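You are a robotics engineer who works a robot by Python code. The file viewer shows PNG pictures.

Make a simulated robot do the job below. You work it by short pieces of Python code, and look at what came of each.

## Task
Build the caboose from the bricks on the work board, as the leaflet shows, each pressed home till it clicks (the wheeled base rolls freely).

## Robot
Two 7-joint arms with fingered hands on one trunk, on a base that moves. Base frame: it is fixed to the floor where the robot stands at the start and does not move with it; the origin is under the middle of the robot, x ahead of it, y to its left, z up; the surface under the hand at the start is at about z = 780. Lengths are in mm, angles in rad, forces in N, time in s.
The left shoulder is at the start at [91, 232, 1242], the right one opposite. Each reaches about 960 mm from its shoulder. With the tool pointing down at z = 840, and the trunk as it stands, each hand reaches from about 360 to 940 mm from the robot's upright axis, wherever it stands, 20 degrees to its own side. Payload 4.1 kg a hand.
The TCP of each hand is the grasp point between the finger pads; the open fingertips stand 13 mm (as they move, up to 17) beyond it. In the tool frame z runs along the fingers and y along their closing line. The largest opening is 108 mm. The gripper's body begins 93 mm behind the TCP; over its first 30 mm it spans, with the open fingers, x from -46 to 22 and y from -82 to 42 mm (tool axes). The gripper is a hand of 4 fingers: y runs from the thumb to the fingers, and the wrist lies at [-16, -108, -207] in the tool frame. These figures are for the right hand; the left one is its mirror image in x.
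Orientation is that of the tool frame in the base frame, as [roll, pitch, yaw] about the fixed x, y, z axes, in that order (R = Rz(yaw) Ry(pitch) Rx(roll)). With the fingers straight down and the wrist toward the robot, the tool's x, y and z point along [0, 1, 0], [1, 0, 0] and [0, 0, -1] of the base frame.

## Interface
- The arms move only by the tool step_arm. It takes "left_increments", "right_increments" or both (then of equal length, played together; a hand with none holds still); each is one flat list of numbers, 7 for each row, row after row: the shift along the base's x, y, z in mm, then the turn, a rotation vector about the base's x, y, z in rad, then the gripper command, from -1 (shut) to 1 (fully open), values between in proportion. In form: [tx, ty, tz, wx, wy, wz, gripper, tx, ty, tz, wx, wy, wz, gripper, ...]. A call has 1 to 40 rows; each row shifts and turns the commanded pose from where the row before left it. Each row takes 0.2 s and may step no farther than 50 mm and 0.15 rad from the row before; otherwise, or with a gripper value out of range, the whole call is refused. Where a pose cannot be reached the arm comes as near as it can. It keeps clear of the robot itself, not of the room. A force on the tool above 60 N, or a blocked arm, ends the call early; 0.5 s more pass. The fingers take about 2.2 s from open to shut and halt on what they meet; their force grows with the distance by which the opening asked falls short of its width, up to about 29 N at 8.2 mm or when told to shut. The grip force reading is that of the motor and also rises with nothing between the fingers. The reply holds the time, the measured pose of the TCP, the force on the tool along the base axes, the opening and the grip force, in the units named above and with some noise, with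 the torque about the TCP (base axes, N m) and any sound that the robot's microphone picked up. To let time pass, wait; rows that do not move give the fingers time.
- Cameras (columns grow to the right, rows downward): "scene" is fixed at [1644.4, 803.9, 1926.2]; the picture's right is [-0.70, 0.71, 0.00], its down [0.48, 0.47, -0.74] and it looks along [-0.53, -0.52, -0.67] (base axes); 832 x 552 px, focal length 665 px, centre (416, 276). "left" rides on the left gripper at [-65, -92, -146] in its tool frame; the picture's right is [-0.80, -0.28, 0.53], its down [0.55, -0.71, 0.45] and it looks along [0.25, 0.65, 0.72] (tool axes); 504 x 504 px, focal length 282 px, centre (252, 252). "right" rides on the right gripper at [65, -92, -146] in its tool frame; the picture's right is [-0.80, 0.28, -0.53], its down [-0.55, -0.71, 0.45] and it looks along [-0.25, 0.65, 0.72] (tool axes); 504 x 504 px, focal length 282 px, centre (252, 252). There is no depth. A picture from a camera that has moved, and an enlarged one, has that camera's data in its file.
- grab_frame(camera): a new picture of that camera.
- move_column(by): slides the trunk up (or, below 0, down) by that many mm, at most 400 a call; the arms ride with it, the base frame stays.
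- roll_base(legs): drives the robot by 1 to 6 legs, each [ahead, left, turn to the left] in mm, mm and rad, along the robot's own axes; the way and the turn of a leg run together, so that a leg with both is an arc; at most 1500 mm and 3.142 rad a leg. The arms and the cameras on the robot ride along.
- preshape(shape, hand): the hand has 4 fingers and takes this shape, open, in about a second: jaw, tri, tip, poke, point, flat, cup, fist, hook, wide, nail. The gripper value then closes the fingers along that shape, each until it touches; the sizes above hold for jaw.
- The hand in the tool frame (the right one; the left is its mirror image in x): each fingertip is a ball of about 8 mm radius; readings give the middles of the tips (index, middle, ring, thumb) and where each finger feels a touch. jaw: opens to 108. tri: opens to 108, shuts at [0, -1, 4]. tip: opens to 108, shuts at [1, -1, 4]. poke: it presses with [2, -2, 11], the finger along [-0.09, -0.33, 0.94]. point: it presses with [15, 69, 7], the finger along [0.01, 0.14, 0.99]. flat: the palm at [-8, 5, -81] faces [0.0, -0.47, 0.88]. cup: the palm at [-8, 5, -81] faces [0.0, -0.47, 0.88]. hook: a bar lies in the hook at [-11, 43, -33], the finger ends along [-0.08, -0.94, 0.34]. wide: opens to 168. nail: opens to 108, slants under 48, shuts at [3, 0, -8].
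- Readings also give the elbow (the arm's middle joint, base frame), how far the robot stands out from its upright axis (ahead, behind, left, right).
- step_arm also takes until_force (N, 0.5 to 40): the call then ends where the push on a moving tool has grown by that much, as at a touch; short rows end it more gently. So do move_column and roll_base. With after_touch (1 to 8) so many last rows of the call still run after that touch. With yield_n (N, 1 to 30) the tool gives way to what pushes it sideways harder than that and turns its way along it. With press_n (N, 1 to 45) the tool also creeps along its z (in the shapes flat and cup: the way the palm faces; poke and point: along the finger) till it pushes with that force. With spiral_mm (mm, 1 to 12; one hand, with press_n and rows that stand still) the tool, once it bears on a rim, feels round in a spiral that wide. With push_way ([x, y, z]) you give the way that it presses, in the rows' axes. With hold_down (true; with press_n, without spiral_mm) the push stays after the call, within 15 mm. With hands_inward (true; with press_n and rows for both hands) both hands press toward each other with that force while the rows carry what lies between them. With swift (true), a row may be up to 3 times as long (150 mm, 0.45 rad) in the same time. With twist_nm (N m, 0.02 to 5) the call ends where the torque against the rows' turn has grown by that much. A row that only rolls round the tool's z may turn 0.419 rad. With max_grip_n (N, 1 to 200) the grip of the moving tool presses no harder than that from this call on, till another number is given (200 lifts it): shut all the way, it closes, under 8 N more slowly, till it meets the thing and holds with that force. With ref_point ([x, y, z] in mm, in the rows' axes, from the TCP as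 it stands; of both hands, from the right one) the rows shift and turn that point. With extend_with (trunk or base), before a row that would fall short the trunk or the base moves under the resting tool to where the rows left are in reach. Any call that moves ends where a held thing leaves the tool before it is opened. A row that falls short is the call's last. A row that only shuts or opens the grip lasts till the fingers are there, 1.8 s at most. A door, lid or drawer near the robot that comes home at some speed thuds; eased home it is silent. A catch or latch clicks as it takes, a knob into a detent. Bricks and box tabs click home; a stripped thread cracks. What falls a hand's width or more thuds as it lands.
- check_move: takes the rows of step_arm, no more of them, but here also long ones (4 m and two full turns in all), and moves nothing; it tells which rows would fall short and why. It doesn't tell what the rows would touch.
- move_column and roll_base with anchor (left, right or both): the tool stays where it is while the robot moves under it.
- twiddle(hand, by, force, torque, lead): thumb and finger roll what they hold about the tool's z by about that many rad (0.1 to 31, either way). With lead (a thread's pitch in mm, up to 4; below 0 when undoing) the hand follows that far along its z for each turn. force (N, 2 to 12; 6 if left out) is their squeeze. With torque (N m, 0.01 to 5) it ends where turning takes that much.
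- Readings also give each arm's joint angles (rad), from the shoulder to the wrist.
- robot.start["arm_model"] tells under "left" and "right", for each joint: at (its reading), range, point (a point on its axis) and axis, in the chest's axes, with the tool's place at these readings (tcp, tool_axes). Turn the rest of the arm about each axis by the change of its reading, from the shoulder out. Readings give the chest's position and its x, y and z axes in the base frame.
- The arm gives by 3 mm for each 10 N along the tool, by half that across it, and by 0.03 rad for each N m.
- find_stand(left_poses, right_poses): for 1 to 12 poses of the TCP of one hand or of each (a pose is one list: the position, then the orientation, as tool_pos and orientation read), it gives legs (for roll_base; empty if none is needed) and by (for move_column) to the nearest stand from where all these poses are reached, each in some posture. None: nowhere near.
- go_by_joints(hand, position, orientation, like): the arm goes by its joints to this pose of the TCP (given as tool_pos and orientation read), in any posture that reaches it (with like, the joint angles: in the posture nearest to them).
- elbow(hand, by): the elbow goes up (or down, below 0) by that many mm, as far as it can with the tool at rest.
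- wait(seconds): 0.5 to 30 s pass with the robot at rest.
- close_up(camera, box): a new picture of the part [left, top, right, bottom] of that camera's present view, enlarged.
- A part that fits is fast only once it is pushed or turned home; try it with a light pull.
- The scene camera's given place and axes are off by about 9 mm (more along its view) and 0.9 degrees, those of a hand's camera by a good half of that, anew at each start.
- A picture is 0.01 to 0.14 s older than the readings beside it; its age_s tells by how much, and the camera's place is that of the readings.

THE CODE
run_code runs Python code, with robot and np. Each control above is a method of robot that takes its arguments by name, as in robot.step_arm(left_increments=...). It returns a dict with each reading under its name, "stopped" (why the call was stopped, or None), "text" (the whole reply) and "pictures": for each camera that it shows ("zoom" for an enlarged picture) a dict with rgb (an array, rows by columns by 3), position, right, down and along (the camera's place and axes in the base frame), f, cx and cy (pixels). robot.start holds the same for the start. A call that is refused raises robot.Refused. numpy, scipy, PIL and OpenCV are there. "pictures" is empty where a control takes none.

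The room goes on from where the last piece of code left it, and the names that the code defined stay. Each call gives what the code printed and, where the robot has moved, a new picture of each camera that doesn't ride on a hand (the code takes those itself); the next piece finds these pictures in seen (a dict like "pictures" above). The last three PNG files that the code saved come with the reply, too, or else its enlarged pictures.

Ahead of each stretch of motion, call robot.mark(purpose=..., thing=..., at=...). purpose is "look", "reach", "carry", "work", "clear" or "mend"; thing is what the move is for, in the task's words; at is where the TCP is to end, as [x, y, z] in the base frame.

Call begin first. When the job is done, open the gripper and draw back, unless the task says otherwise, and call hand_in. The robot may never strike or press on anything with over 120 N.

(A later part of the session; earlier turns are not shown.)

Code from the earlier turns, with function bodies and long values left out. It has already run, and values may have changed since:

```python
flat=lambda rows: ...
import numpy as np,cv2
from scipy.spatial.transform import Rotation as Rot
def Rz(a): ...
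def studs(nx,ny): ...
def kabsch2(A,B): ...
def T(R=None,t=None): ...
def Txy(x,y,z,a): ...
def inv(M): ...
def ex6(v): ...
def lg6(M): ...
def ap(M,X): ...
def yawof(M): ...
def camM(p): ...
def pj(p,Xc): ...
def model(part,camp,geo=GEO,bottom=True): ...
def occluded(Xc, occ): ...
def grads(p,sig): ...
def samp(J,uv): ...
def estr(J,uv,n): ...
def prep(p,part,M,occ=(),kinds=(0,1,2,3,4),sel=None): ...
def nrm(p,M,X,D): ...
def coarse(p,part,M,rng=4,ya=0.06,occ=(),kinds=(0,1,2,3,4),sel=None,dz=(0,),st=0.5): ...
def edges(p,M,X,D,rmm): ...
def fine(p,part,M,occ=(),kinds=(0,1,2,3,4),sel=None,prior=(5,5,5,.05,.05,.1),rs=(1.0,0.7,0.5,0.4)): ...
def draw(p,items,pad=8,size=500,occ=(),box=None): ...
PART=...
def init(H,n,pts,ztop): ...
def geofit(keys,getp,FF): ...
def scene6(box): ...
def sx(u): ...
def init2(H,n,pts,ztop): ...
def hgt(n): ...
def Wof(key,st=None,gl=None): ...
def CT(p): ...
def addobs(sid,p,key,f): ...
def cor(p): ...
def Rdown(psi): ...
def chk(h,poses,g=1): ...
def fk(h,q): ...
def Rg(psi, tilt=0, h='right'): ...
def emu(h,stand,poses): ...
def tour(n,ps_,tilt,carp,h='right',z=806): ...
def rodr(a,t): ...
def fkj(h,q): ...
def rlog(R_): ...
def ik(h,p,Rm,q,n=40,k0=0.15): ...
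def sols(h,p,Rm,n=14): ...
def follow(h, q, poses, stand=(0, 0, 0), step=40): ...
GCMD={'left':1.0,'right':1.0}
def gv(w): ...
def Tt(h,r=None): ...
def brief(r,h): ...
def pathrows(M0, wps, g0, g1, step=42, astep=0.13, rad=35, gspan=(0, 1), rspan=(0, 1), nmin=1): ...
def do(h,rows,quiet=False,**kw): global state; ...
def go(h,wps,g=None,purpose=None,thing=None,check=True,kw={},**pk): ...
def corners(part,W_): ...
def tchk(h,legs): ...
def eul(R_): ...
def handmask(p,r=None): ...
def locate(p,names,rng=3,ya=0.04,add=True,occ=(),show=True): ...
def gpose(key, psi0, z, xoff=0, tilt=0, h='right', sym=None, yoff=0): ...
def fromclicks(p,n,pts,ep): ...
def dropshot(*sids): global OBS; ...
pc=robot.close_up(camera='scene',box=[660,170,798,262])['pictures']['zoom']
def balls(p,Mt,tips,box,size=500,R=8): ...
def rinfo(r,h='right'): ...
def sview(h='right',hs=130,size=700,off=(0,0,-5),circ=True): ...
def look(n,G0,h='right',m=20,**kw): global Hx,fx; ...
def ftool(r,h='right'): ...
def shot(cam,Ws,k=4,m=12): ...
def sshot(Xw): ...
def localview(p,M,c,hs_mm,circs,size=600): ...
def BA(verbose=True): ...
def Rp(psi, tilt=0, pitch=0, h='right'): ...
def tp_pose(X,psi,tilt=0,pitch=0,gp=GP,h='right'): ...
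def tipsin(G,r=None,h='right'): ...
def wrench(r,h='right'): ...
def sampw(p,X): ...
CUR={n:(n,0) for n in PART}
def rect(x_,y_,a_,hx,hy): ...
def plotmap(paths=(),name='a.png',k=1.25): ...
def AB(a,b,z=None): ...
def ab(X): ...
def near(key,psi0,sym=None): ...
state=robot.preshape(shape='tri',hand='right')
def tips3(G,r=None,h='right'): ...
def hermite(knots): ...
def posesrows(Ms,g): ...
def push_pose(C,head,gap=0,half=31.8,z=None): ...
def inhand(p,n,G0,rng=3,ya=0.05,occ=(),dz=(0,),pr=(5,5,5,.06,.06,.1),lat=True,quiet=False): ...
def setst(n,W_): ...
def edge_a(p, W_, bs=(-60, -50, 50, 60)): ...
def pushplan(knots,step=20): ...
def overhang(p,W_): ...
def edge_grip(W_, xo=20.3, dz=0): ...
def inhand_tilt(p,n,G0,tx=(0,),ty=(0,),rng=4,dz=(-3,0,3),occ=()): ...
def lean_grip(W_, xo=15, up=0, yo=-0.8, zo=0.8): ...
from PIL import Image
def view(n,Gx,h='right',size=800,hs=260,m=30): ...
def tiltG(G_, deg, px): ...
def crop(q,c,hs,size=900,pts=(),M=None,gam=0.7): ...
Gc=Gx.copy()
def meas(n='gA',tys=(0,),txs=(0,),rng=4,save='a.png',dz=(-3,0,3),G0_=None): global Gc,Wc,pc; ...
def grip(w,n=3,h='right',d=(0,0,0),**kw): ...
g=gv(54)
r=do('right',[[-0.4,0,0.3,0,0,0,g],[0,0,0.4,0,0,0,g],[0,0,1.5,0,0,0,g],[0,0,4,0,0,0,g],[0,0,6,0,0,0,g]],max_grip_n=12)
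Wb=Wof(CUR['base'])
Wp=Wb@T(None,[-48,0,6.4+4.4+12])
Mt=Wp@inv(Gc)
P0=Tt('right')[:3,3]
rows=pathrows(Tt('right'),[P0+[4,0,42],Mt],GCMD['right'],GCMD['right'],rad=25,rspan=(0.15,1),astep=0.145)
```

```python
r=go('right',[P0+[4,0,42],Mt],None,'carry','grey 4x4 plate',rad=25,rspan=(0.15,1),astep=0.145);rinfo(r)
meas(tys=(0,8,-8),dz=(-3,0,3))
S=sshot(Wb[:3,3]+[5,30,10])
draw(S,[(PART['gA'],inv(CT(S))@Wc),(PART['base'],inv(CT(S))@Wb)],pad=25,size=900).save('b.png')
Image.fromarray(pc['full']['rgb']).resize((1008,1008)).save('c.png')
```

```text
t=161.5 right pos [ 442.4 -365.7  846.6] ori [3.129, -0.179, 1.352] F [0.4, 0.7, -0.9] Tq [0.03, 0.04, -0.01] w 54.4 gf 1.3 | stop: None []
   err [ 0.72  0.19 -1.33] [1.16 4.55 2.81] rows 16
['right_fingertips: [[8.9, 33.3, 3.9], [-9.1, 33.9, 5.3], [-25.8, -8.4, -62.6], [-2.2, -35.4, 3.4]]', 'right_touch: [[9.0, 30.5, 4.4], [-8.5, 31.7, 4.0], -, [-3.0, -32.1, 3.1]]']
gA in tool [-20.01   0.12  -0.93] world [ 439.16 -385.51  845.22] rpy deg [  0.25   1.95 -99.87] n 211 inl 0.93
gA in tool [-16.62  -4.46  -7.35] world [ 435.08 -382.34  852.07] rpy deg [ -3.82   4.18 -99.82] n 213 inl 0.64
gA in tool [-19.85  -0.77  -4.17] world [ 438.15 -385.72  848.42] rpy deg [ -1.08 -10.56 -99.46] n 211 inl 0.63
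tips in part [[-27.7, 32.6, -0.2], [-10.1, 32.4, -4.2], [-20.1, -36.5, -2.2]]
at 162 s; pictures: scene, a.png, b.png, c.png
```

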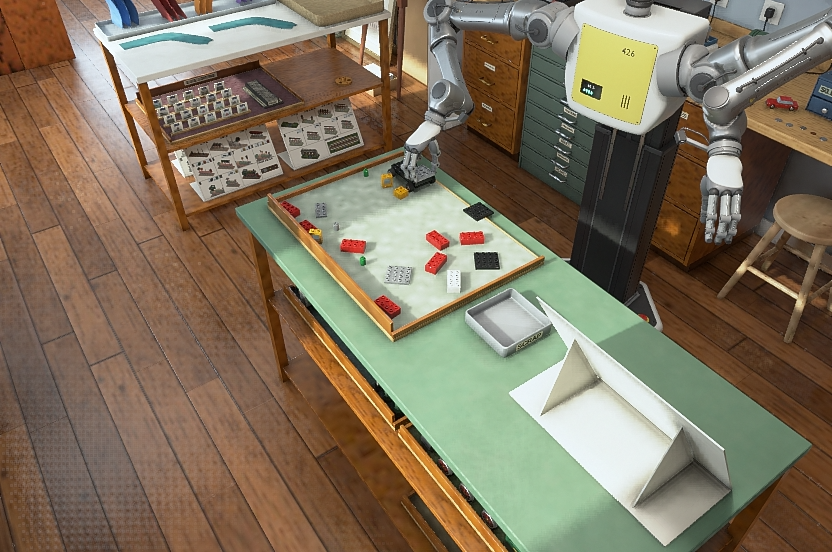

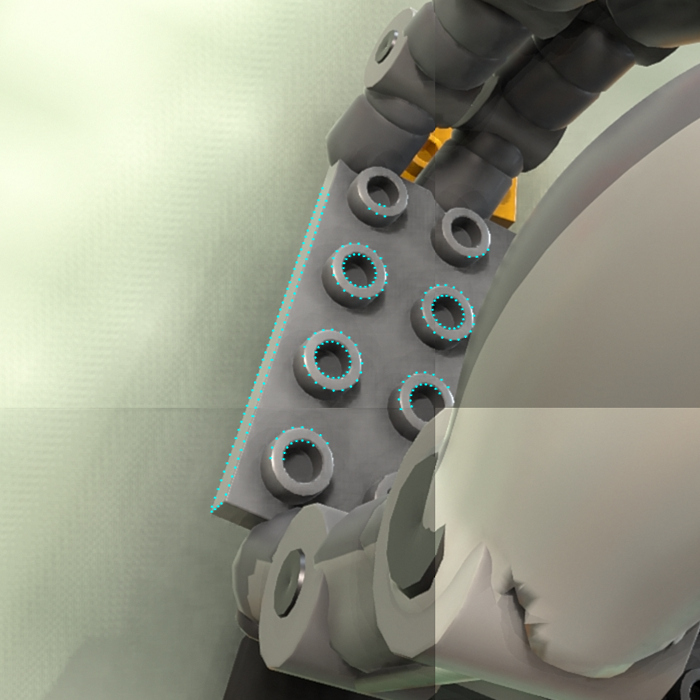

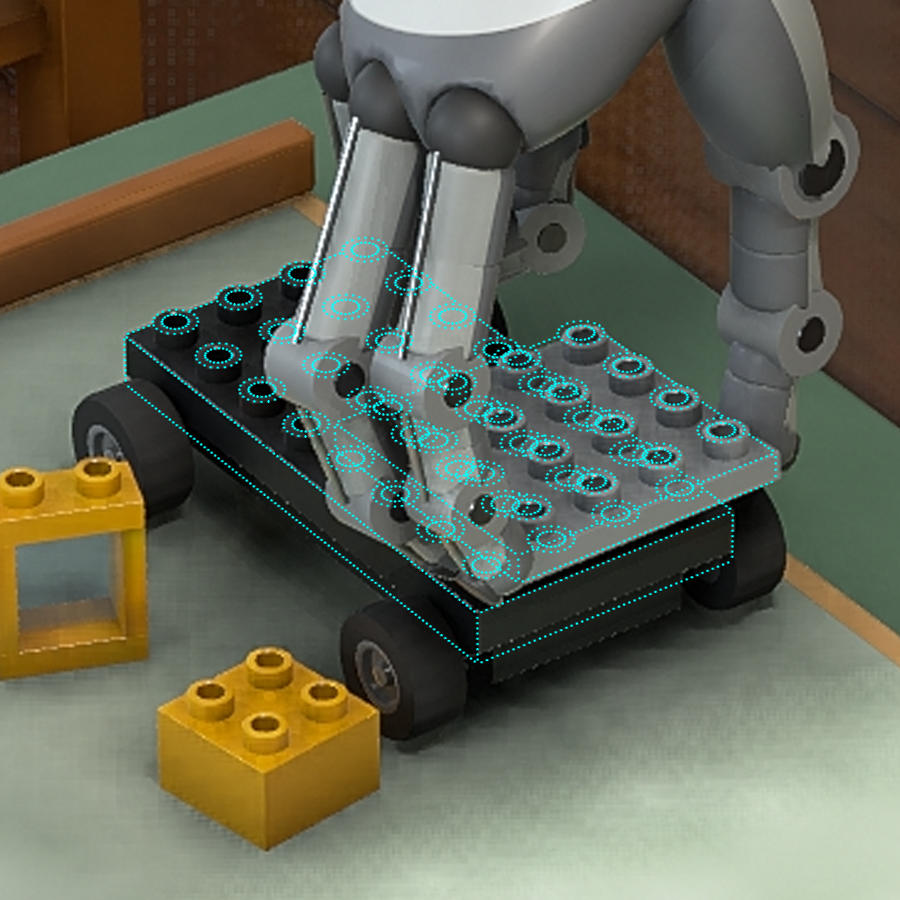

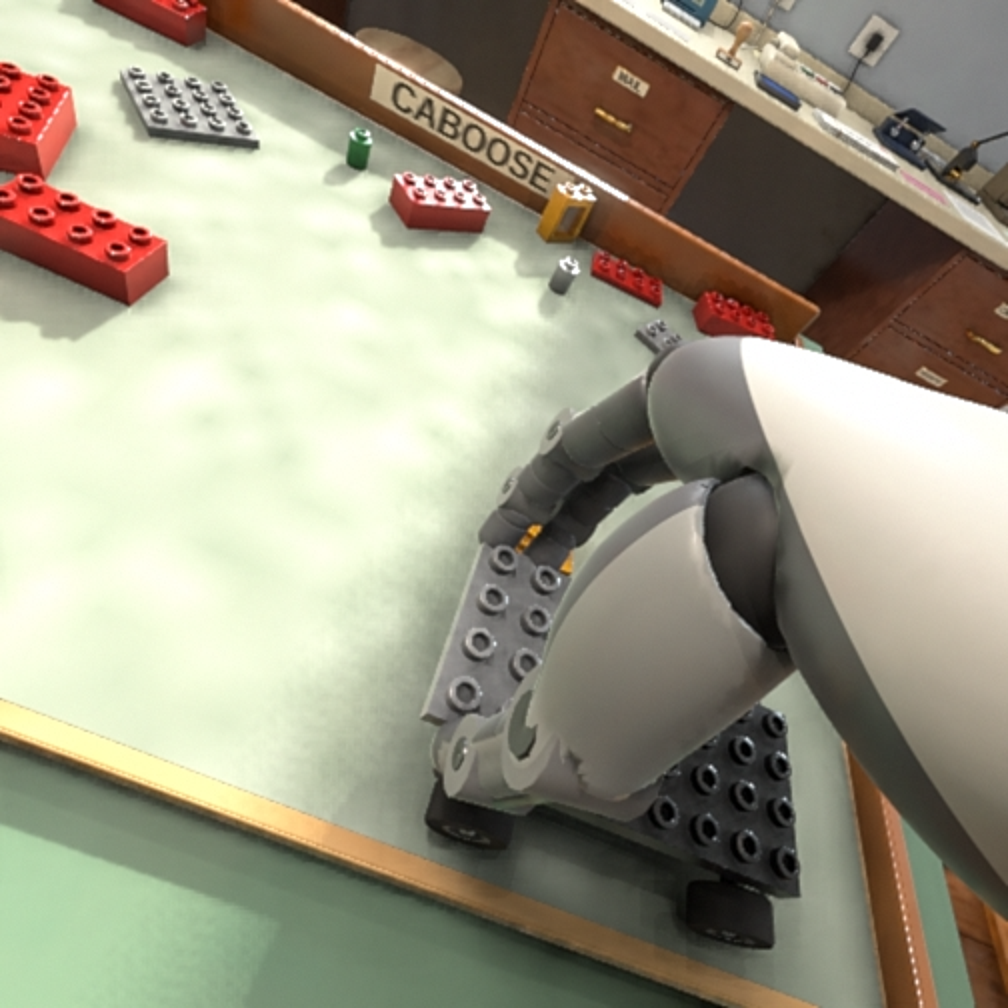

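```python
class Comp(tuple):
    pass
def mkcomp(items):
    c=Comp((8,4,12));c.items=items;return c
if '_prep0' not in globals(): _prep0=prep
def prep(p,part,M,occ=(),kinds=(0,1,2,3,4),sel=None):
    if not isinstance(part,Comp): return _prep0(p,part,M,occ,kinds,sel)
    XX=[];DD=[];KK=[]
    for i,(pt,L) in enumerate(part.items):
        oc=list(occ)+[(M@L2,p2) for j,(p2,L2) in enumerate(part.items) if j!=i]
        X,D,K=_prep0(p,pt,M@L,oc,kinds,None)
        if len(X):XX.append(ap(L,X));DD.append(D@L[:3,:3].T);KK.append(K)
    if not XX:return np.zeros((0,3)),np.zeros((0,3)),np.zeros(0,int)
    return np.vstack(XX),np.vstack(DD),np.concatenate(KK)
print(coarse.__globals__ is globals())
CARI=[(PART['base'],np.eye(4))]
def scenemask(S,h='right',r=None):
    # rough outline of the hand in an enlarged scene picture
    r=r or state;Mc=inv(CT(S))@Tt(h,r);m=np.zeros(S['rgb'].shape[:2],np.uint8);tips=np.array(r[h+'_fingertips']);sx=1 if h=='right' else -1
    def cap(a,b,R_):
        for u in np.linspace(0,1,12):
            X=ap(Mc,np.array(a)+(np.array(b)-np.array(a))*u);uv=pj(S,X);cv2.circle(m,(int(uv[0]),int(uv[1])),int(S['f']*R_/X[2]),1,-1)
    for i,x0 in enumerate((12,-10,-31)):
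        b=np.array([x0*sx,26,-72.]);t=tips[i]
        if t[2]>-30:
            d=t+[0,13,-12];k=d+[0,5,-22];cap(t,d,11);cap(d,k,12);cap(k,b,12)
        else: k=np.array([x0*sx,26,-30.]);cap(b,k,13);cap(k,[x0*sx,0,-42],12)
    t=tips[3];cap(t,t+[0,-5,-28],12);cap(t+[0,-5,-28],[0,-45,-60],14);cap([0,-45,-60],[-5*sx,-35,-110],22)
    cap([-10*sx,15,-95],[-12*sx,-90,-190],40)
    S['mask']=m
from scipy.optimize import least_squares
def fuse(obs,cams,W0s,flat=()):
    # obs: (cam index, body index, fit); cams: (pose, sigma6)
    nb=len(W0s);Ls=[]
    for _,_,f in obs:
        C=np.linalg.inv(f['info']/max(1,f['n']/40)+1e-9*np.eye(6));Ls.append(np.linalg.cholesky(np.linalg.inv(C)).T)
    def un(x): return [W0s[i]@ex6(x[6*i:6*i+6]) for i in range(nb)],[c[0]@x[6*nb+6*j:6*nb+6*j+6] if 0 else c[2]@ex6(x[6*nb+6*j:6*nb+6*j+6])@inv(c[2])@c[0] for j,c in enumerate(cams)]
    def res(x):
        Ws,Cs=un(x);r=[L@lg6(inv(f['M'])@inv(Cs[c])@Ws[b]) for (c,b,f),L in zip(obs,Ls)]
        r+=[x[6*nb+6*j:6*nb+6*j+6]/np.array(c[1]) for j,c in enumerate(cams)]
        r+=[x[6*i:6*i+6]/(np.array([5,5,.2,.002,.002,.1]) if i in flat else np.array([8,8,8,.2,.2,.2])) for i in range(nb)]
        return np.concatenate(r)
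    s=least_squares(res,np.zeros(6*(nb+len(cams))),x_scale=np.tile([1,1,1,.01,.01,.01],nb+len(cams)));Ws,Cs=un(s.x)
    return Ws,Cs,s
def rpy(M): return np.degrees(Rot.from_matrix(M[:3,:3]).as_euler('xyz'))
def fit1(p,part,W,occ=(),rng=2.5,ya=0.03,dz=(0,),pr=(5,5,5,.06,.06,.1),K=(0,1,2,4)):
    M=inv(CT(p))@W;oc=[(inv(CT(p))@W2,p2) for W2,p2 in occ]
    M,_=coarse(p,part,M,rng,ya if len(part)==3 else 0,oc,kinds=K,dz=dz);return fine(p,part,M,oc,kinds=K,prior=pr,rs=(1.2,1,.7,.5,.4))
def both(n,Wn,Wcar,h='right',rng=2.5,use=('h','s'),save=True,dz=(0,)):
    # the part n and the car, each in the hand camera and in the scene camera
    global pH,pS,fits
    car=mkcomp(CARI);part=PART[n];obs=[];cams=[];ims=[];fits={}
    occC=[(Wcar@L,pt) for pt,L in CARI]
    for c in use:
        if c=='h':
            q=shot(h,[corners(part,Wn),corners(PART['base'],Wcar)],m=10);handmask(q);pH=q;sg=[.8,.8,.8,.004,.004,.004]
        else:
            q=sshot((Wn[:3,3]+Wcar[:3,3])/2);scenemask(q,h);pS=q;sg=[1.,1.,1.,.003,.003,.003]
        cams.append((CT(q),sg,T(None,Wn[:3,3])));it=[]
        for b,(pt,W_,oc) in enumerate(((part,Wn,occC),(car,Wcar,[(Wn,part)]))):
            try:f=fit1(q,pt,W_,oc,rng,dz=dz if b==0 else (0,))
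            except Exception as e:f=None
            if f is None:print(c,b,'no fit');continue
            d=inv(W_)@CT(q)@f['M'];print(c,'part' if b==0 else 'car ','n',f['n'],'inl',round(f['inl'],2),'d',np.round(d[:3,3],1),np.round(rpy(d),1));fits[c,b]=f
            if f['inl']>0.4 and f['n']>40:obs.append((len(cams)-1,b,f))
    Ws,Cs,s=fuse(obs,cams,[Wn,Wcar],flat=(1,));Rl=inv(Ws[1])@Ws[0]
    print('part in car',np.round(Rl[:3,3],2),'rpy',np.round(rpy(Rl),2),'cost',round(s.cost,1),'car',np.round(Ws[1][:3,3],1),round(np.degrees(yawof(Ws[1])),2))
    if save:
        for c,C,nm in zip(use,Cs,('a.png','b.png')):
            q=pH if c=='h' else pS;draw(q,[(mkcomp(CARI+[(part,Rl)]),inv(C)@Ws[1])],pad=6,size=900).save(nm)
    return Ws[0],Ws[1],Rl,Cs
Wn,Wcar,Rl,Cs=both('gA',Wc,Wb)
```

```text
True
h part n 211 inl 0.95 d [-0.  -0.1  0.1] [-0.1  0.  -0. ]
h car  n 475 inl 0.94 d [ 1.1 -0.2  0.9] [ 0.1 -0.3 -0.2]
s part n 485 inl 0.68 d [-1.1 -0.3 -0.4] [-0.7  0.5  0.1]
s car  n 425 inl 0.49 d [-2.   1.4  1.6] [-0.7  0.1 -0.1]
part in car [-49.42   1.12  21.61] rpy [-0.28  2.37  0.29] cost 1.8 car [ 429.  -433.5  823.5] -100.13
at 162 s; pictures: a.png, b.png
```

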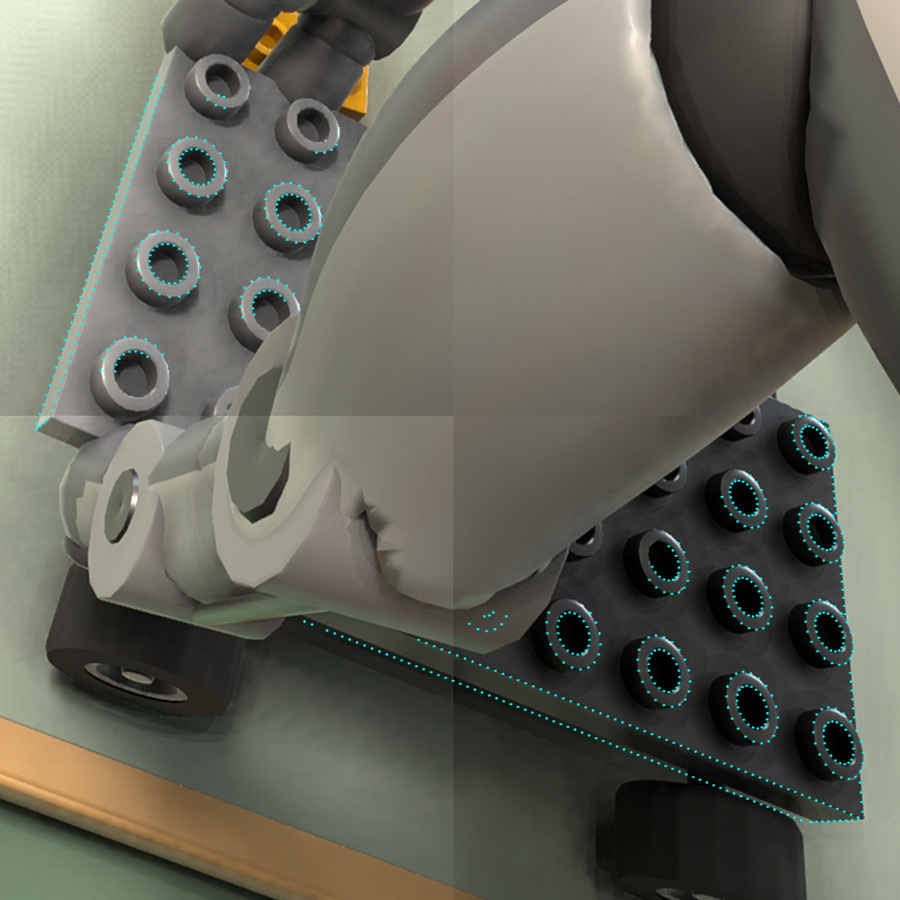

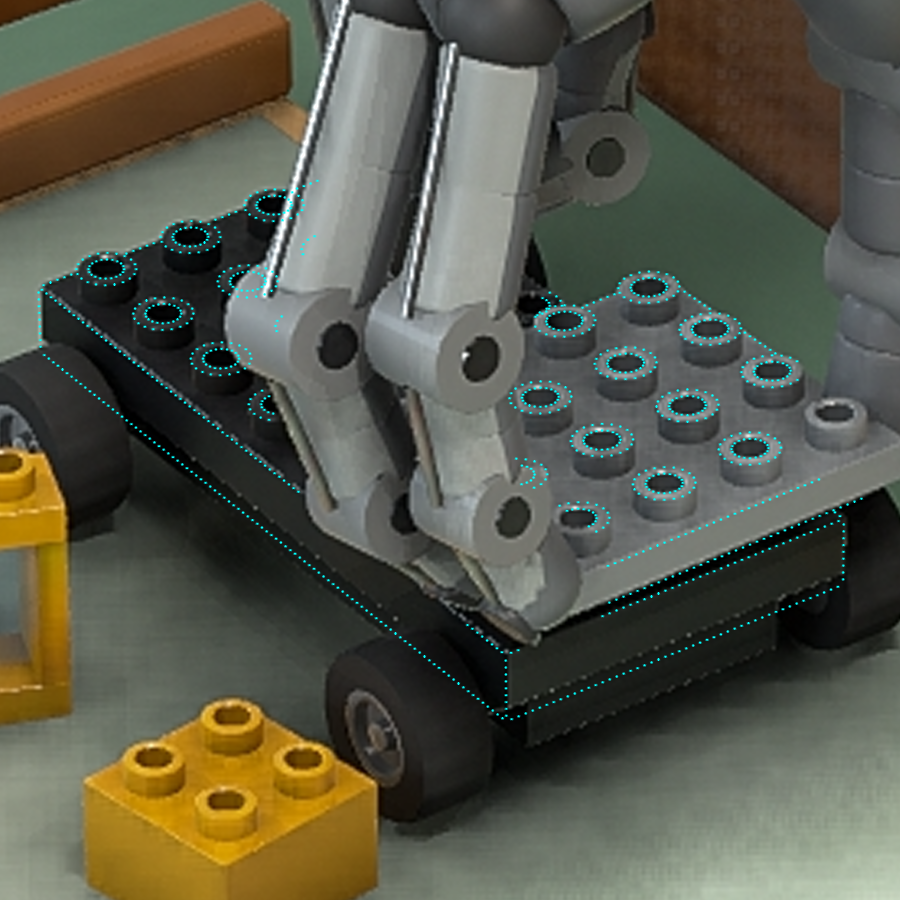

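```python
def delta_rows(h,Wfrom,Wto,fr):
    # rows that take the held part from Wfrom to Wto in the fractions fr (cumulative)
    M0=Tt(h);D=Wto@inv(Wfrom);M1=D@M0;dp=M1[:3,3]-M0[:3,3];rv=Rot.from_matrix(D[:3,:3]).as_rotvec();f=np.diff(np.r_[0,fr])
    return [list(dp*k)+list(rv*k)+[GCMD[h]] for k in f],M1
rows,M1=delta_rows('right',Wn,Wcar@T(None,[-48,0,16]),[0.6,1])
rows+=[[0,0,-2.3,0,0,0,GCMD['right']]]*3
robot.mark(purpose='carry',thing='grey 4x4 plate',at=[float(v) for v in M1[:3,3]-[0,0,6]])
M0=Tt('right');r=do('right',rows,until_force=2.5);rinfo(r)
Wn,Wcar,Rl,Cs=both('gA',Tt('right')@inv(M0)@Wn,Wcar,dz=(-2,0,2))
```

```text
t=163.4 right pos [ 441.5 -366.5  834.3] ori [3.118, -0.137, 1.355] F [-0.2, 0.0, 0.5] Tq [-0.02, -0.01, 0.01] w 54.4 gf 1.3 | stop: stopped in row 5 (right hand): the force on the tool changed by as much as was asked; the commanded pose now lies on the row's line, as far along as the tool got ["stopped in row 5 (right hand): the force on the tool changed by as much as was asked; the commanded pose now lies on the row's line, as far along as the tool got"]
['right_fingertips: [[8.9, 33.3, 3.9], [-9.7, 34.4, 5.3], [-25.8, -8.4, -62.6], [-2.2, -35.4, 3.4]]', 'right_touch: [[8.8, 30.3, 4.1], [-9.2, 32.2, 6.5], -, [-3.3, -31.9, 3.0]]']
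h part n 208 inl 0.94 d [-1.1 -2.3  1.4] [ 0.1 -2.5  0. ]
h car  n 439 inl 0.93 d [-1.3 -1.1  0.5] [ 0.  -0.2  0.2]
s part n 485 inl 0.69 d [-2.6  0.1  2.3] [-0.4 -2.4 -0.1]
s car  n 405 inl 0.45 d [-1.2  0.4 -0.1] [-0.6 -0.  -0.4]
part in car [-48.34  -0.83  11.38] rpy [ 0.   -2.57  0.26] cost 1.5 car [ 428.7 -432.4  823.5] -100.06
at 163 s; pictures: scene, a.png, b.png
```

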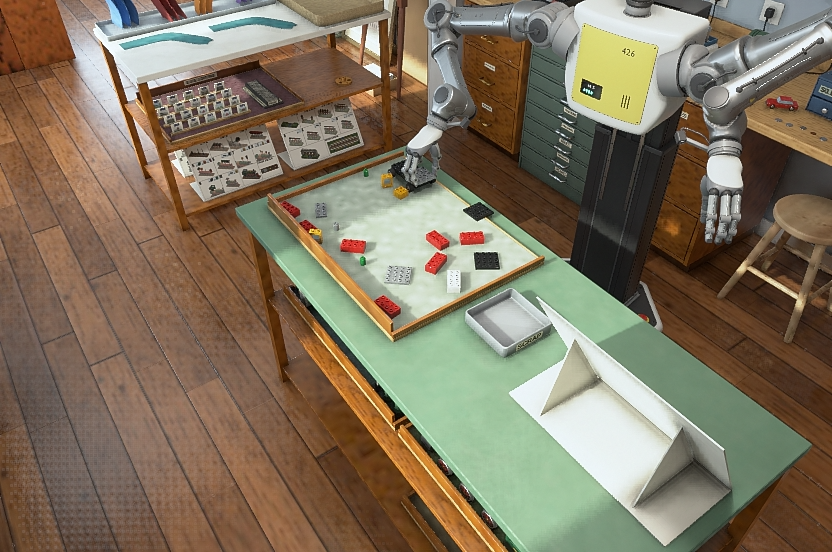

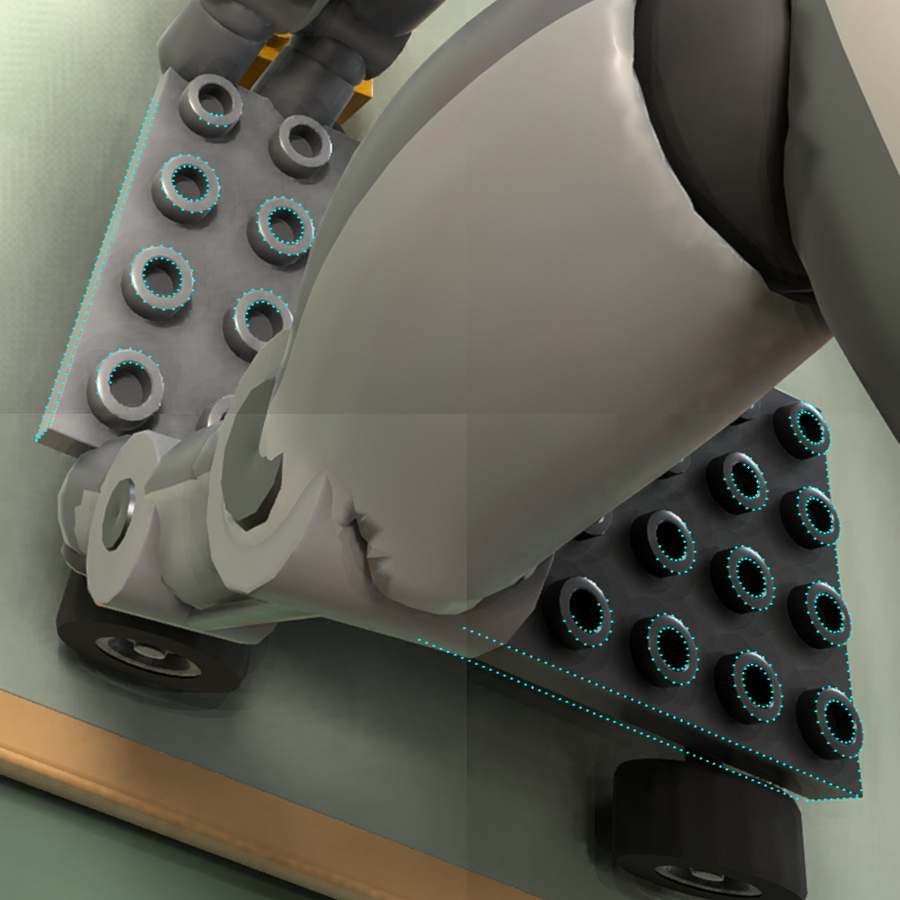

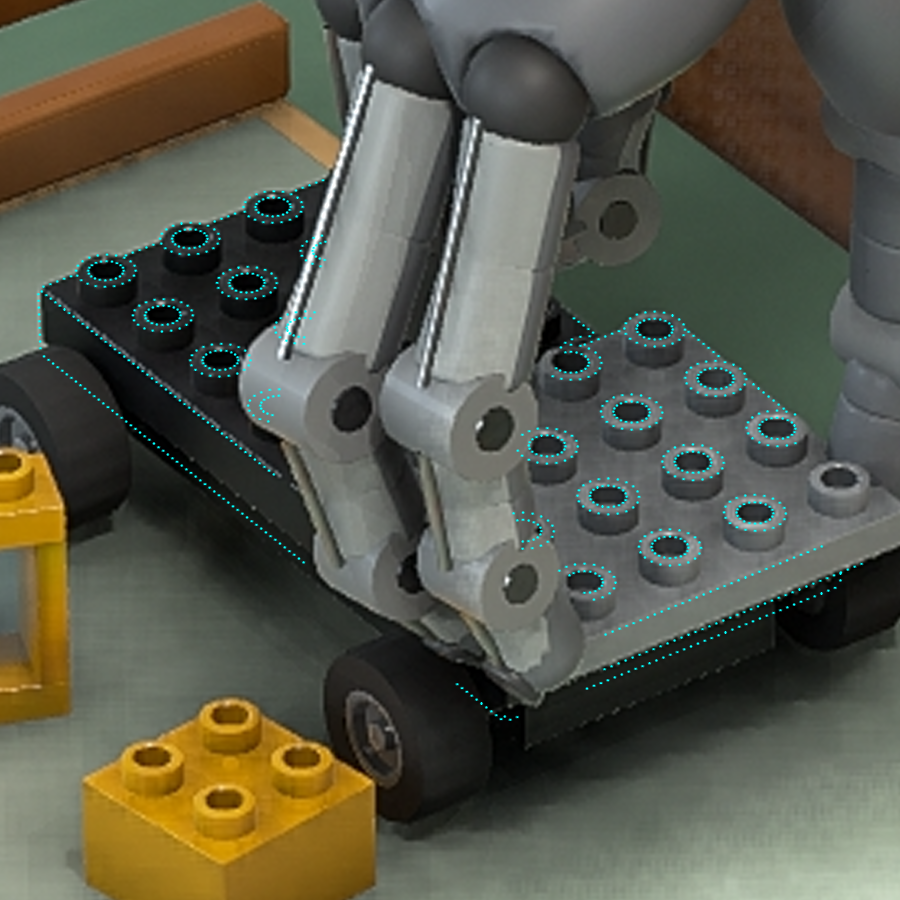

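```python
ev=Wcar[:3,1];eu=Wcar[:3,0];PSI=np.degrees(yawof(Wcar))+90
robot.mark(purpose='reach',thing='grey 4x4 plate',at=[float(v) for v in ap(Wcar,[-40,0,29])])
r=do('right',[list(ev*0.6)+[0,0,0,GCMD['right']],[0,0,0,0,0,0,gv(71)]],max_grip_n=200)
P0=Tt('right')[:3,3];Mh=T(Rp(PSI,0,-1),ap(Wcar,[-40,0,29]))
r=go('right',[P0+[0,0,21],Mh],gv(18),rad=8,gspan=(0.45,1),rspan=(0.1,0.8),nmin=7);rinfo(r)
Wn,Wcar,Rl,Cs=both('gA',Wcar@T(None,[-48,0,10.8]),Wcar,dz=(-2,0,2))
```

```text
t=164.8 right pos [ 440.9 -366.6  834. ] ori [3.118, -0.137, 1.354] F [0.4, 0.1, -0.5] Tq [0.02, 0.0, 0.0] w 71.9 gf 0.1 | stop: None []
t=166.7 right pos [ 435.8 -393.3  853.5] ori [3.127, 0.003, 1.387] F [0.8, 0.7, 0.4] Tq [-0.03, 0.01, -0.03] w 18.5 gf 0.2 | stop: None []
   err [ 0.14 -0.35  1.05] [-2.44  3.35 -8.26] rows 7
['right_fingertips: [[8.2, 15.3, 4.7], [-8.7, 17.3, 5.0], [-26.8, -8.0, -60.8], [-0.7, -19.8, 2.6]]']
h part n 500 inl 0.95 d [-0.3  0.   0.2] [ 0.3 -0.   0.2]
h car  n 233 inl 0.82 d [0.1 1.1 0.1] [ 0.3 -0.  -0.5]
s part n 564 inl 0.62 d [ 0.3 -0.2 -0.3] [ 0.2 -0.3  0.4]
s car  n 489 inl 0.45 d [-0.2  0.5  0.1] [0.4 0.3 0.4]
part in car [-47.7   -0.85   9.99] rpy [ 0.33 -0.48  0.45] cost 4.8 car [ 429.5 -432.2  823.5] -100.17
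at 167 s; pictures: scene, a.png, b.png
```

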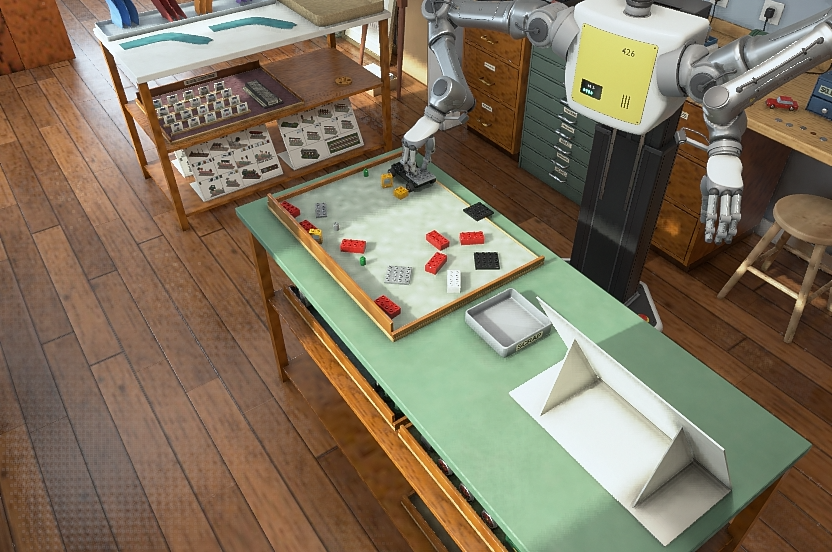

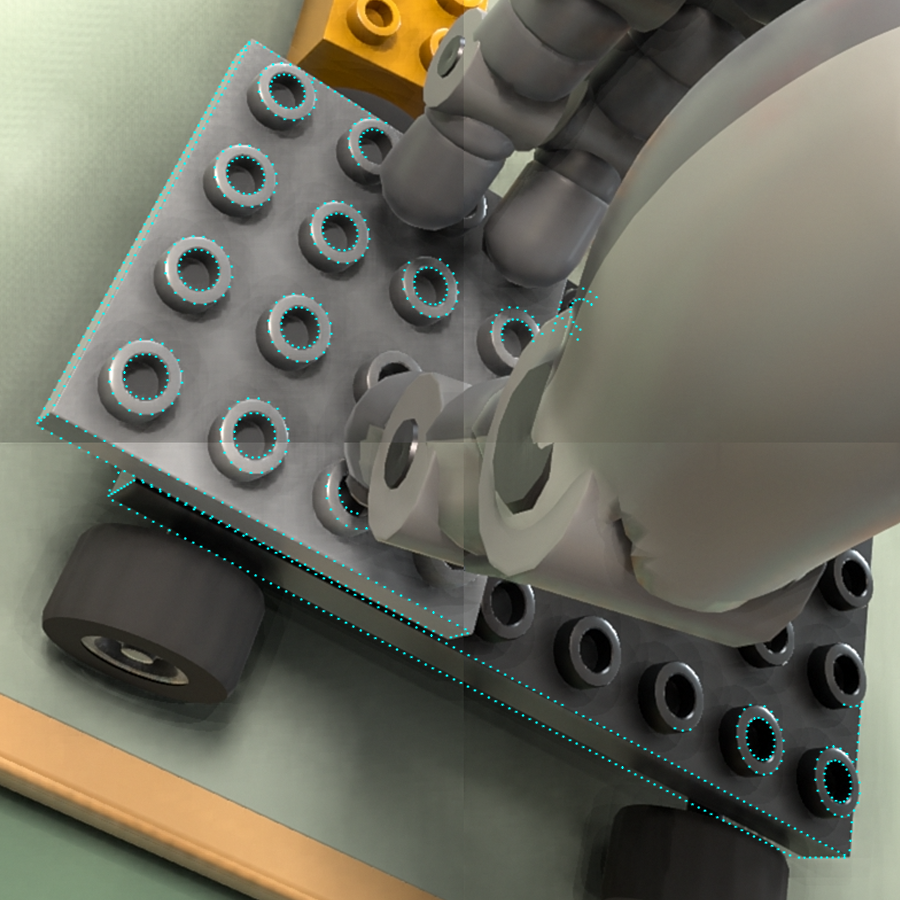

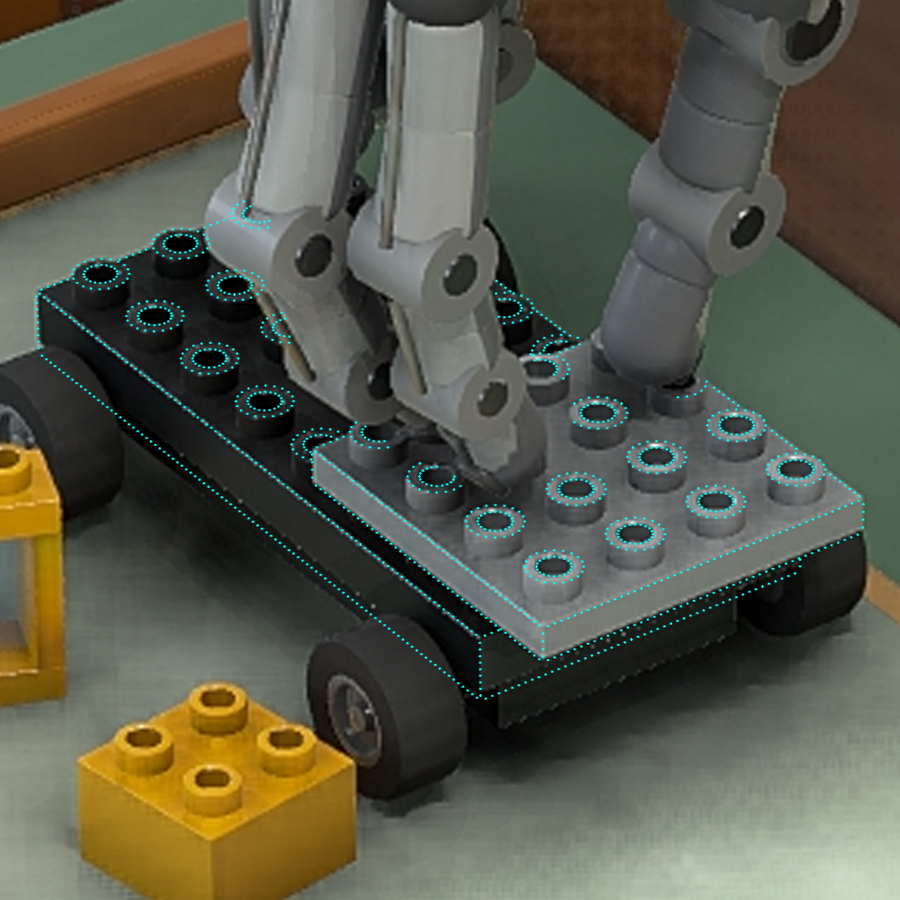

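```python
robot.mark(purpose='work',thing='grey 4x4 plate',at=[float(v) for v in ap(Wcar,[-40,0,20])])
g=GCMD['right']
r=do('right',[[0,0,-5,0,0,0,g]]+[[0,0,-2.5,0,0,0,g]]*6,until_force=20);rinfo(r)
Wn,Wcar,Rl,Cs=both('gA',Wcar@T(None,[-48,0,8.5]),Wcar,dz=(-2,0,2))
```

```text
t=168.4 right pos [ 435.8 -391.5  848.2] ori [3.125, 0.003, 1.388] F [-0.3, -0.5, 4.4] Tq [0.02, -0.02, 0.04] w 16.9 gf 0.0 | stop: stopped in row 6 (right hand): the force on the tool changed by as much as was asked; the commanded pose now lies on the row's line, as far along as the tool got ["stopped in row 6 (right hand): the force on the tool changed by as much as was asked; the commanded pose now lies on the row's line, as far along as the tool got"]
['right_fingertips: [[9.3, 14.6, 4.1], [-10.3, 17.4, 4.0], [-26.8, -8.0, -60.8], [-0.2, -16.1, 2.8]]', 'right_touch: [[12.8, 18.4, 10.9], [-9.8, 20.1, 11.0], -, [-0.5, -18.6, 10.7]]']
h part n 464 inl 0.95 d [ 0.5 -2.5  3.3] [ 0.5 -0.3 -0.7]
h car  n 231 inl 0.84 d [ 1.1 -0.4 -0.4] [ 0.4 -0.6 -0.2]
s part n 460 inl 0.67 d [ 2.3 -3.   0.4] [ 0.2 -0.6 -1. ]
s car  n 467 inl 0.4 d [-0.5 -0.4 -0.1] [0.3 0.7 0.2]
part in car [-47.94  -1.49  11.07] rpy [ 0.46 -0.55 -0.82] cost 1.1 car [ 428.9 -432.6  823.5] -100.19
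at 168 s; pictures: scene, a.png, b.png
```

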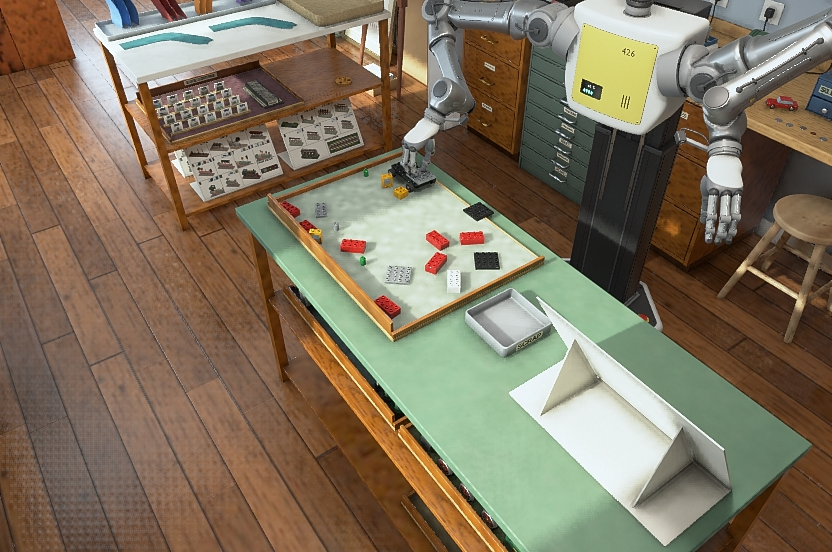

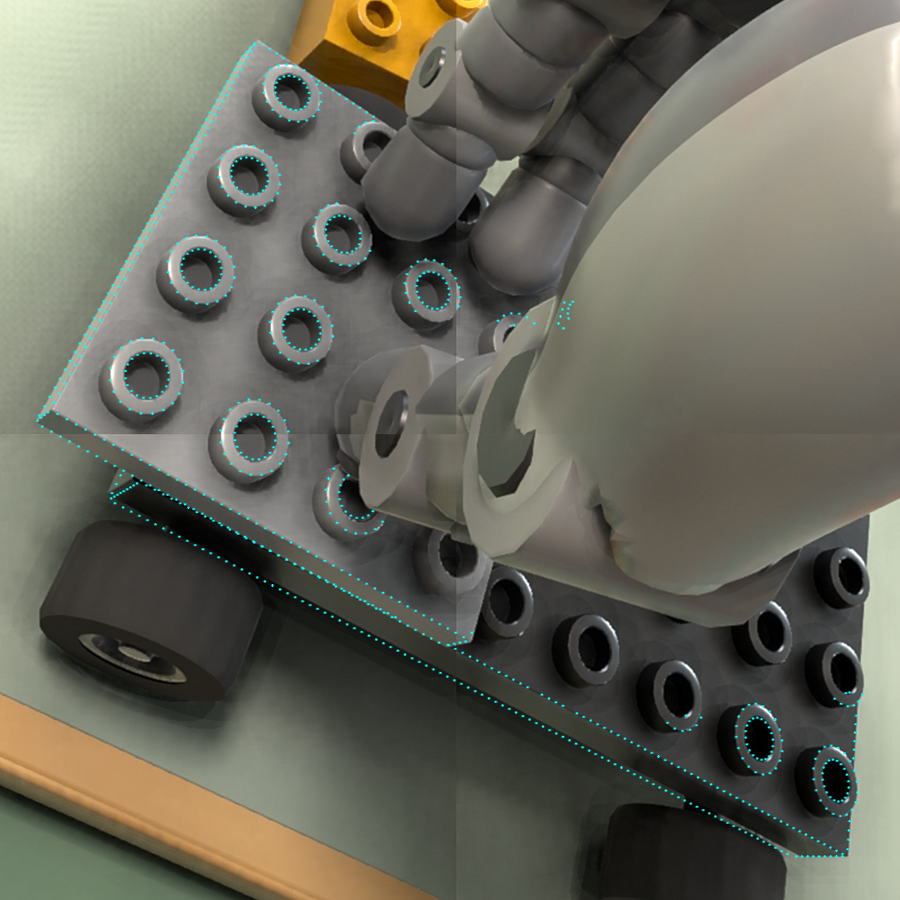

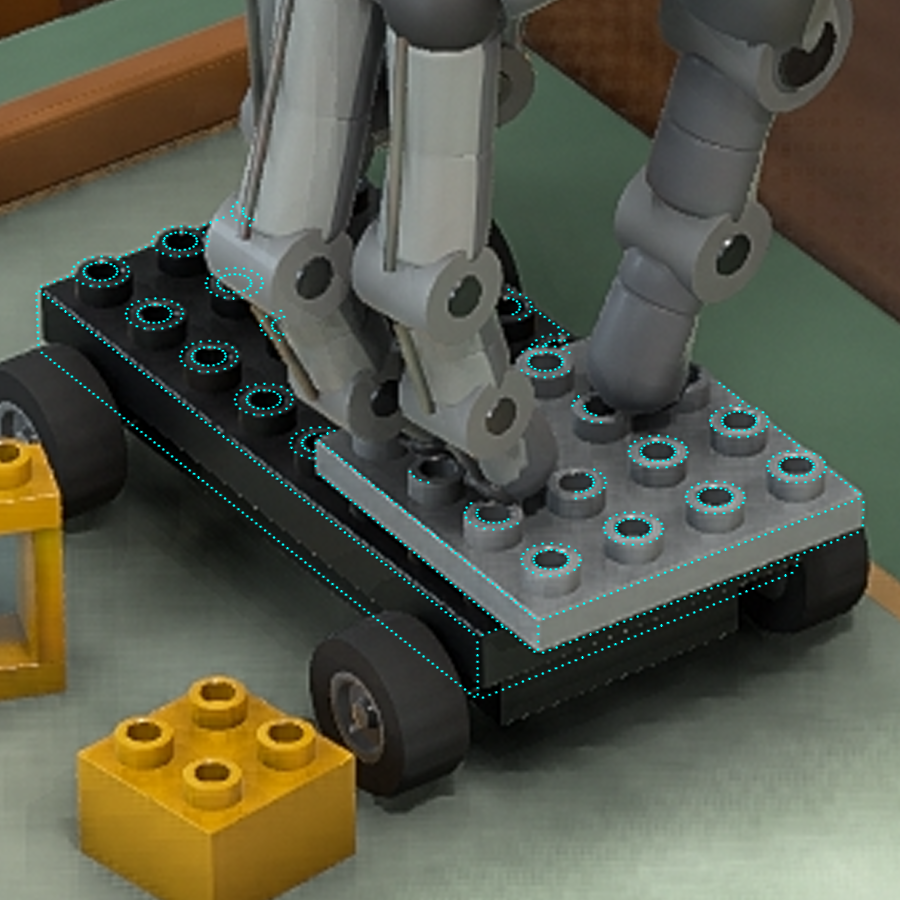

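```python
rows,M1=delta_rows('right',Wcar@Txy(Rl[0,3],Rl[1,3],10.8,yawof(Rl)),Wcar@T(None,[-48,0,10.8]),[0.5,1])
print(np.round(rows,3))
r=do('right',rows+[[0,0,0,0,0,0,g]]);rinfo(r)
Wn,Wcar,Rl,Cs=both('gA',Wcar@T(None,[-48,-0.5,10]),Wcar,dz=(-2,0,2))
```

```text
[[ 0.78 -0.1  -0.    0.   -0.    0.01 -0.67]
 [ 0.78 -0.1  -0.    0.   -0.    0.01 -0.67]]
t=169.3 right pos [ 437.5 -392.6  849.1] ori [3.122, 0.004, 1.409] F [-1.3, 0.9, 4.3] Tq [0.05, 0.03, -0.01] w 17.7 gf 0.0 | stop: None []
['right_fingertips: [[9.4, 15.3, 3.6], [-9.2, 16.7, 5.0], [-26.8, -8.0, -60.8], [-0.5, -16.8, 2.9]]', 'right_touch: [[14.4, 18.3, 11.6], [-4.9, 18.9, 11.0], -, [-0.4, -19.4, 10.4]]']
h part n 475 inl 0.95 d [-0.1 -0.8  0.8] [ 0.2 -0.2 -0.8]
h car  n 250 inl 0.82 d [ 0.1 -0.  -0.4] [ 0.4  0.1 -0.6]
s part n 476 inl 0.62 d [ 3.3 -2.  -2. ] [ 0.2 -0.7 -0.7]
s car  n 455 inl 0.4 d [-0.  -0.3 -0.6] [0.4 0.7 0.2]
part in car [-47.09  -0.8    9.84] rpy [ 0.45 -0.88 -0.47] cost 7.3 car [ 428.7 -432.   823.5] -100.41
at 169 s; pictures: scene, a.png, b.png
```

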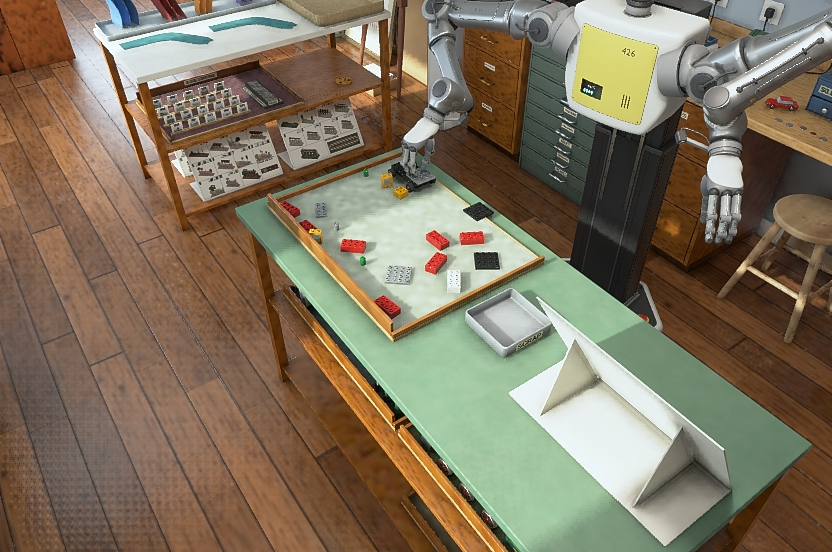

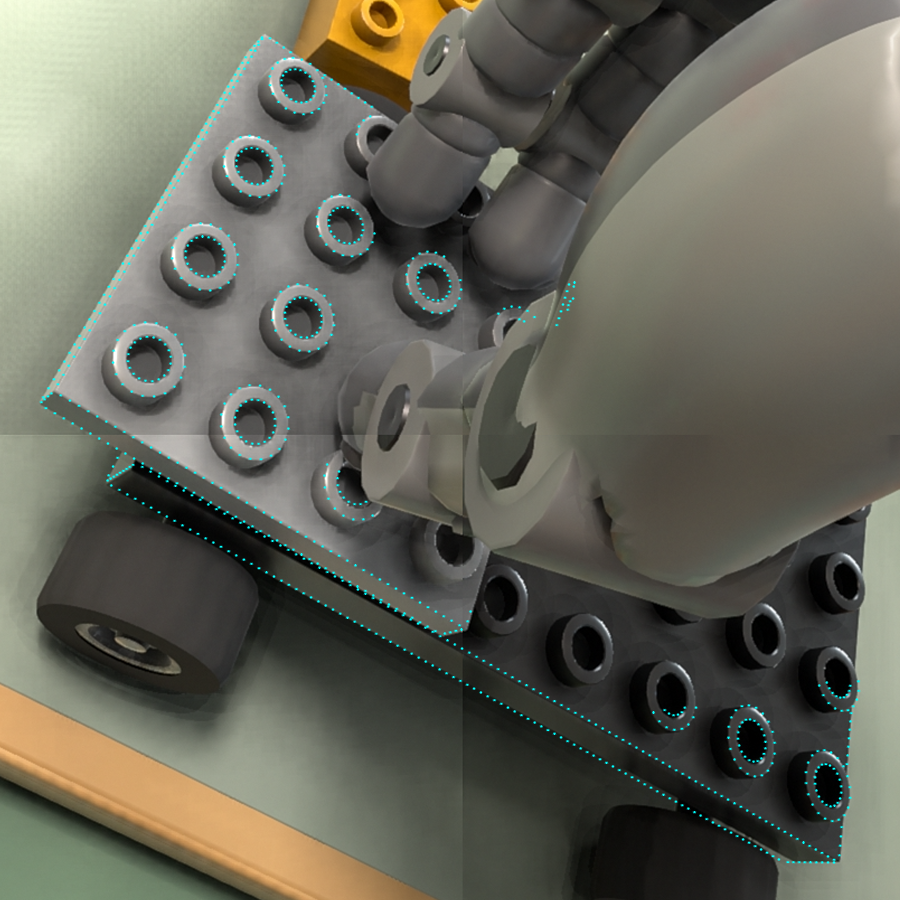

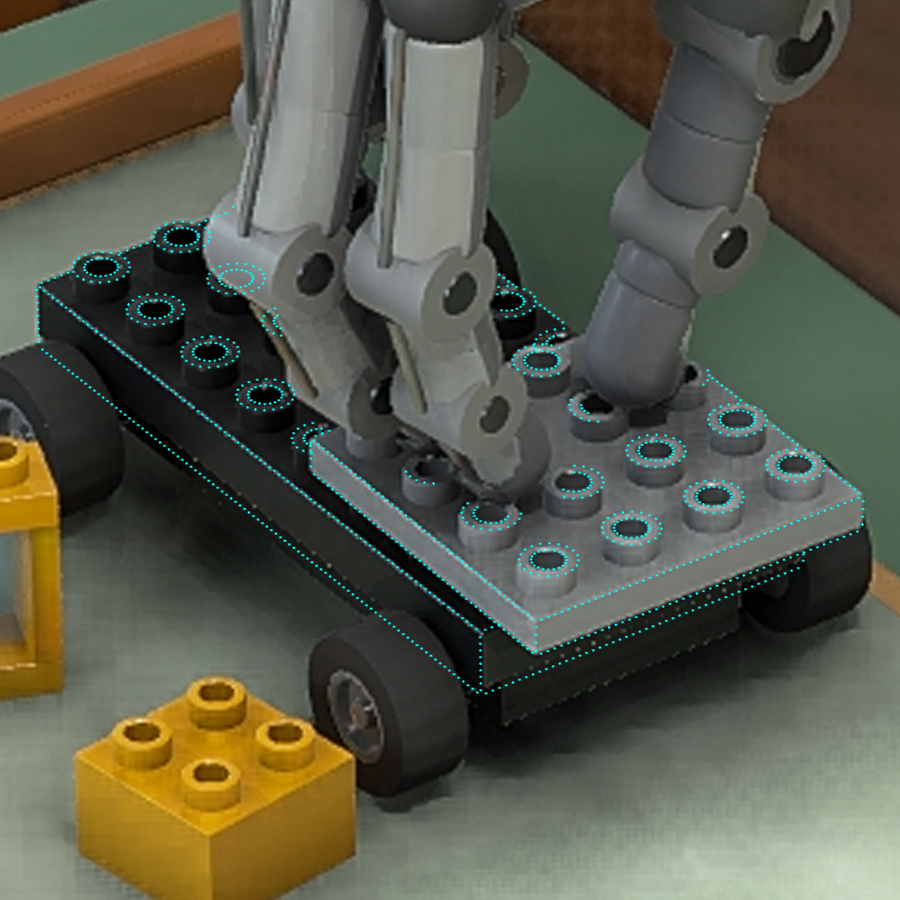

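```python
r=do('right',[[0,0,0,0,0,0,g]]*3,press_n=30,spiral_mm=3);rinfo(r)
Wn,Wcar,Rl,Cs=both('gA',Wcar@T(None,[-48,0,8.5]),Wcar,dz=(-2,0,2),rng=3.5)
```

```text
t=185.8 right pos [ 434.4 -393.4  907.7] ori [3.124, 0.003, 1.41] F [0.5, 0.4, -0.1] Tq [-0.01, -0.01, 0.01] w 18.7 gf 0.0 | stop: None ['right hand out of reach, approached as far as the arm can: row 3 (row 3: joint 4 at its end (1 is at the shoulder); short by 0.0 mm and 0.0 rad)', 'the right tool went since the first touch: [-3.0, -1.1, 58.4]']
['right_mean force: [0.19, -0.02, 2.34]', 'right_fingertips: [[10.0, 16.8, 4.5], [-9.2, 16.7, 5.0], [-26.8, -8.0, -60.8], [-0.9, -18.0, 2.0]]']
h part n 742 inl 0.96 d [ 3.3 -0.1  1. ] [ 0.9 -1.1  0.4]
h car  n 421 inl 0.95 d [ 3.6  0.3 -0.4] [ 0.1 -0.3  0.4]
s part n 795 inl 0.74 d [0.5 1.2 3. ] [ 0.4 -0.8  0.5]
s car  n 963 inl 0.5 d [ 3.2 -0.2  0.1] [ 0.3 -0.1  1. ]
part in car [-47.97   0.08   9.34] rpy [ 0.45 -0.96 -0.09] cost 1.4 car [ 428.3 -435.1  823.5] -99.79
at 186 s; pictures: scene, a.png, b.png
```

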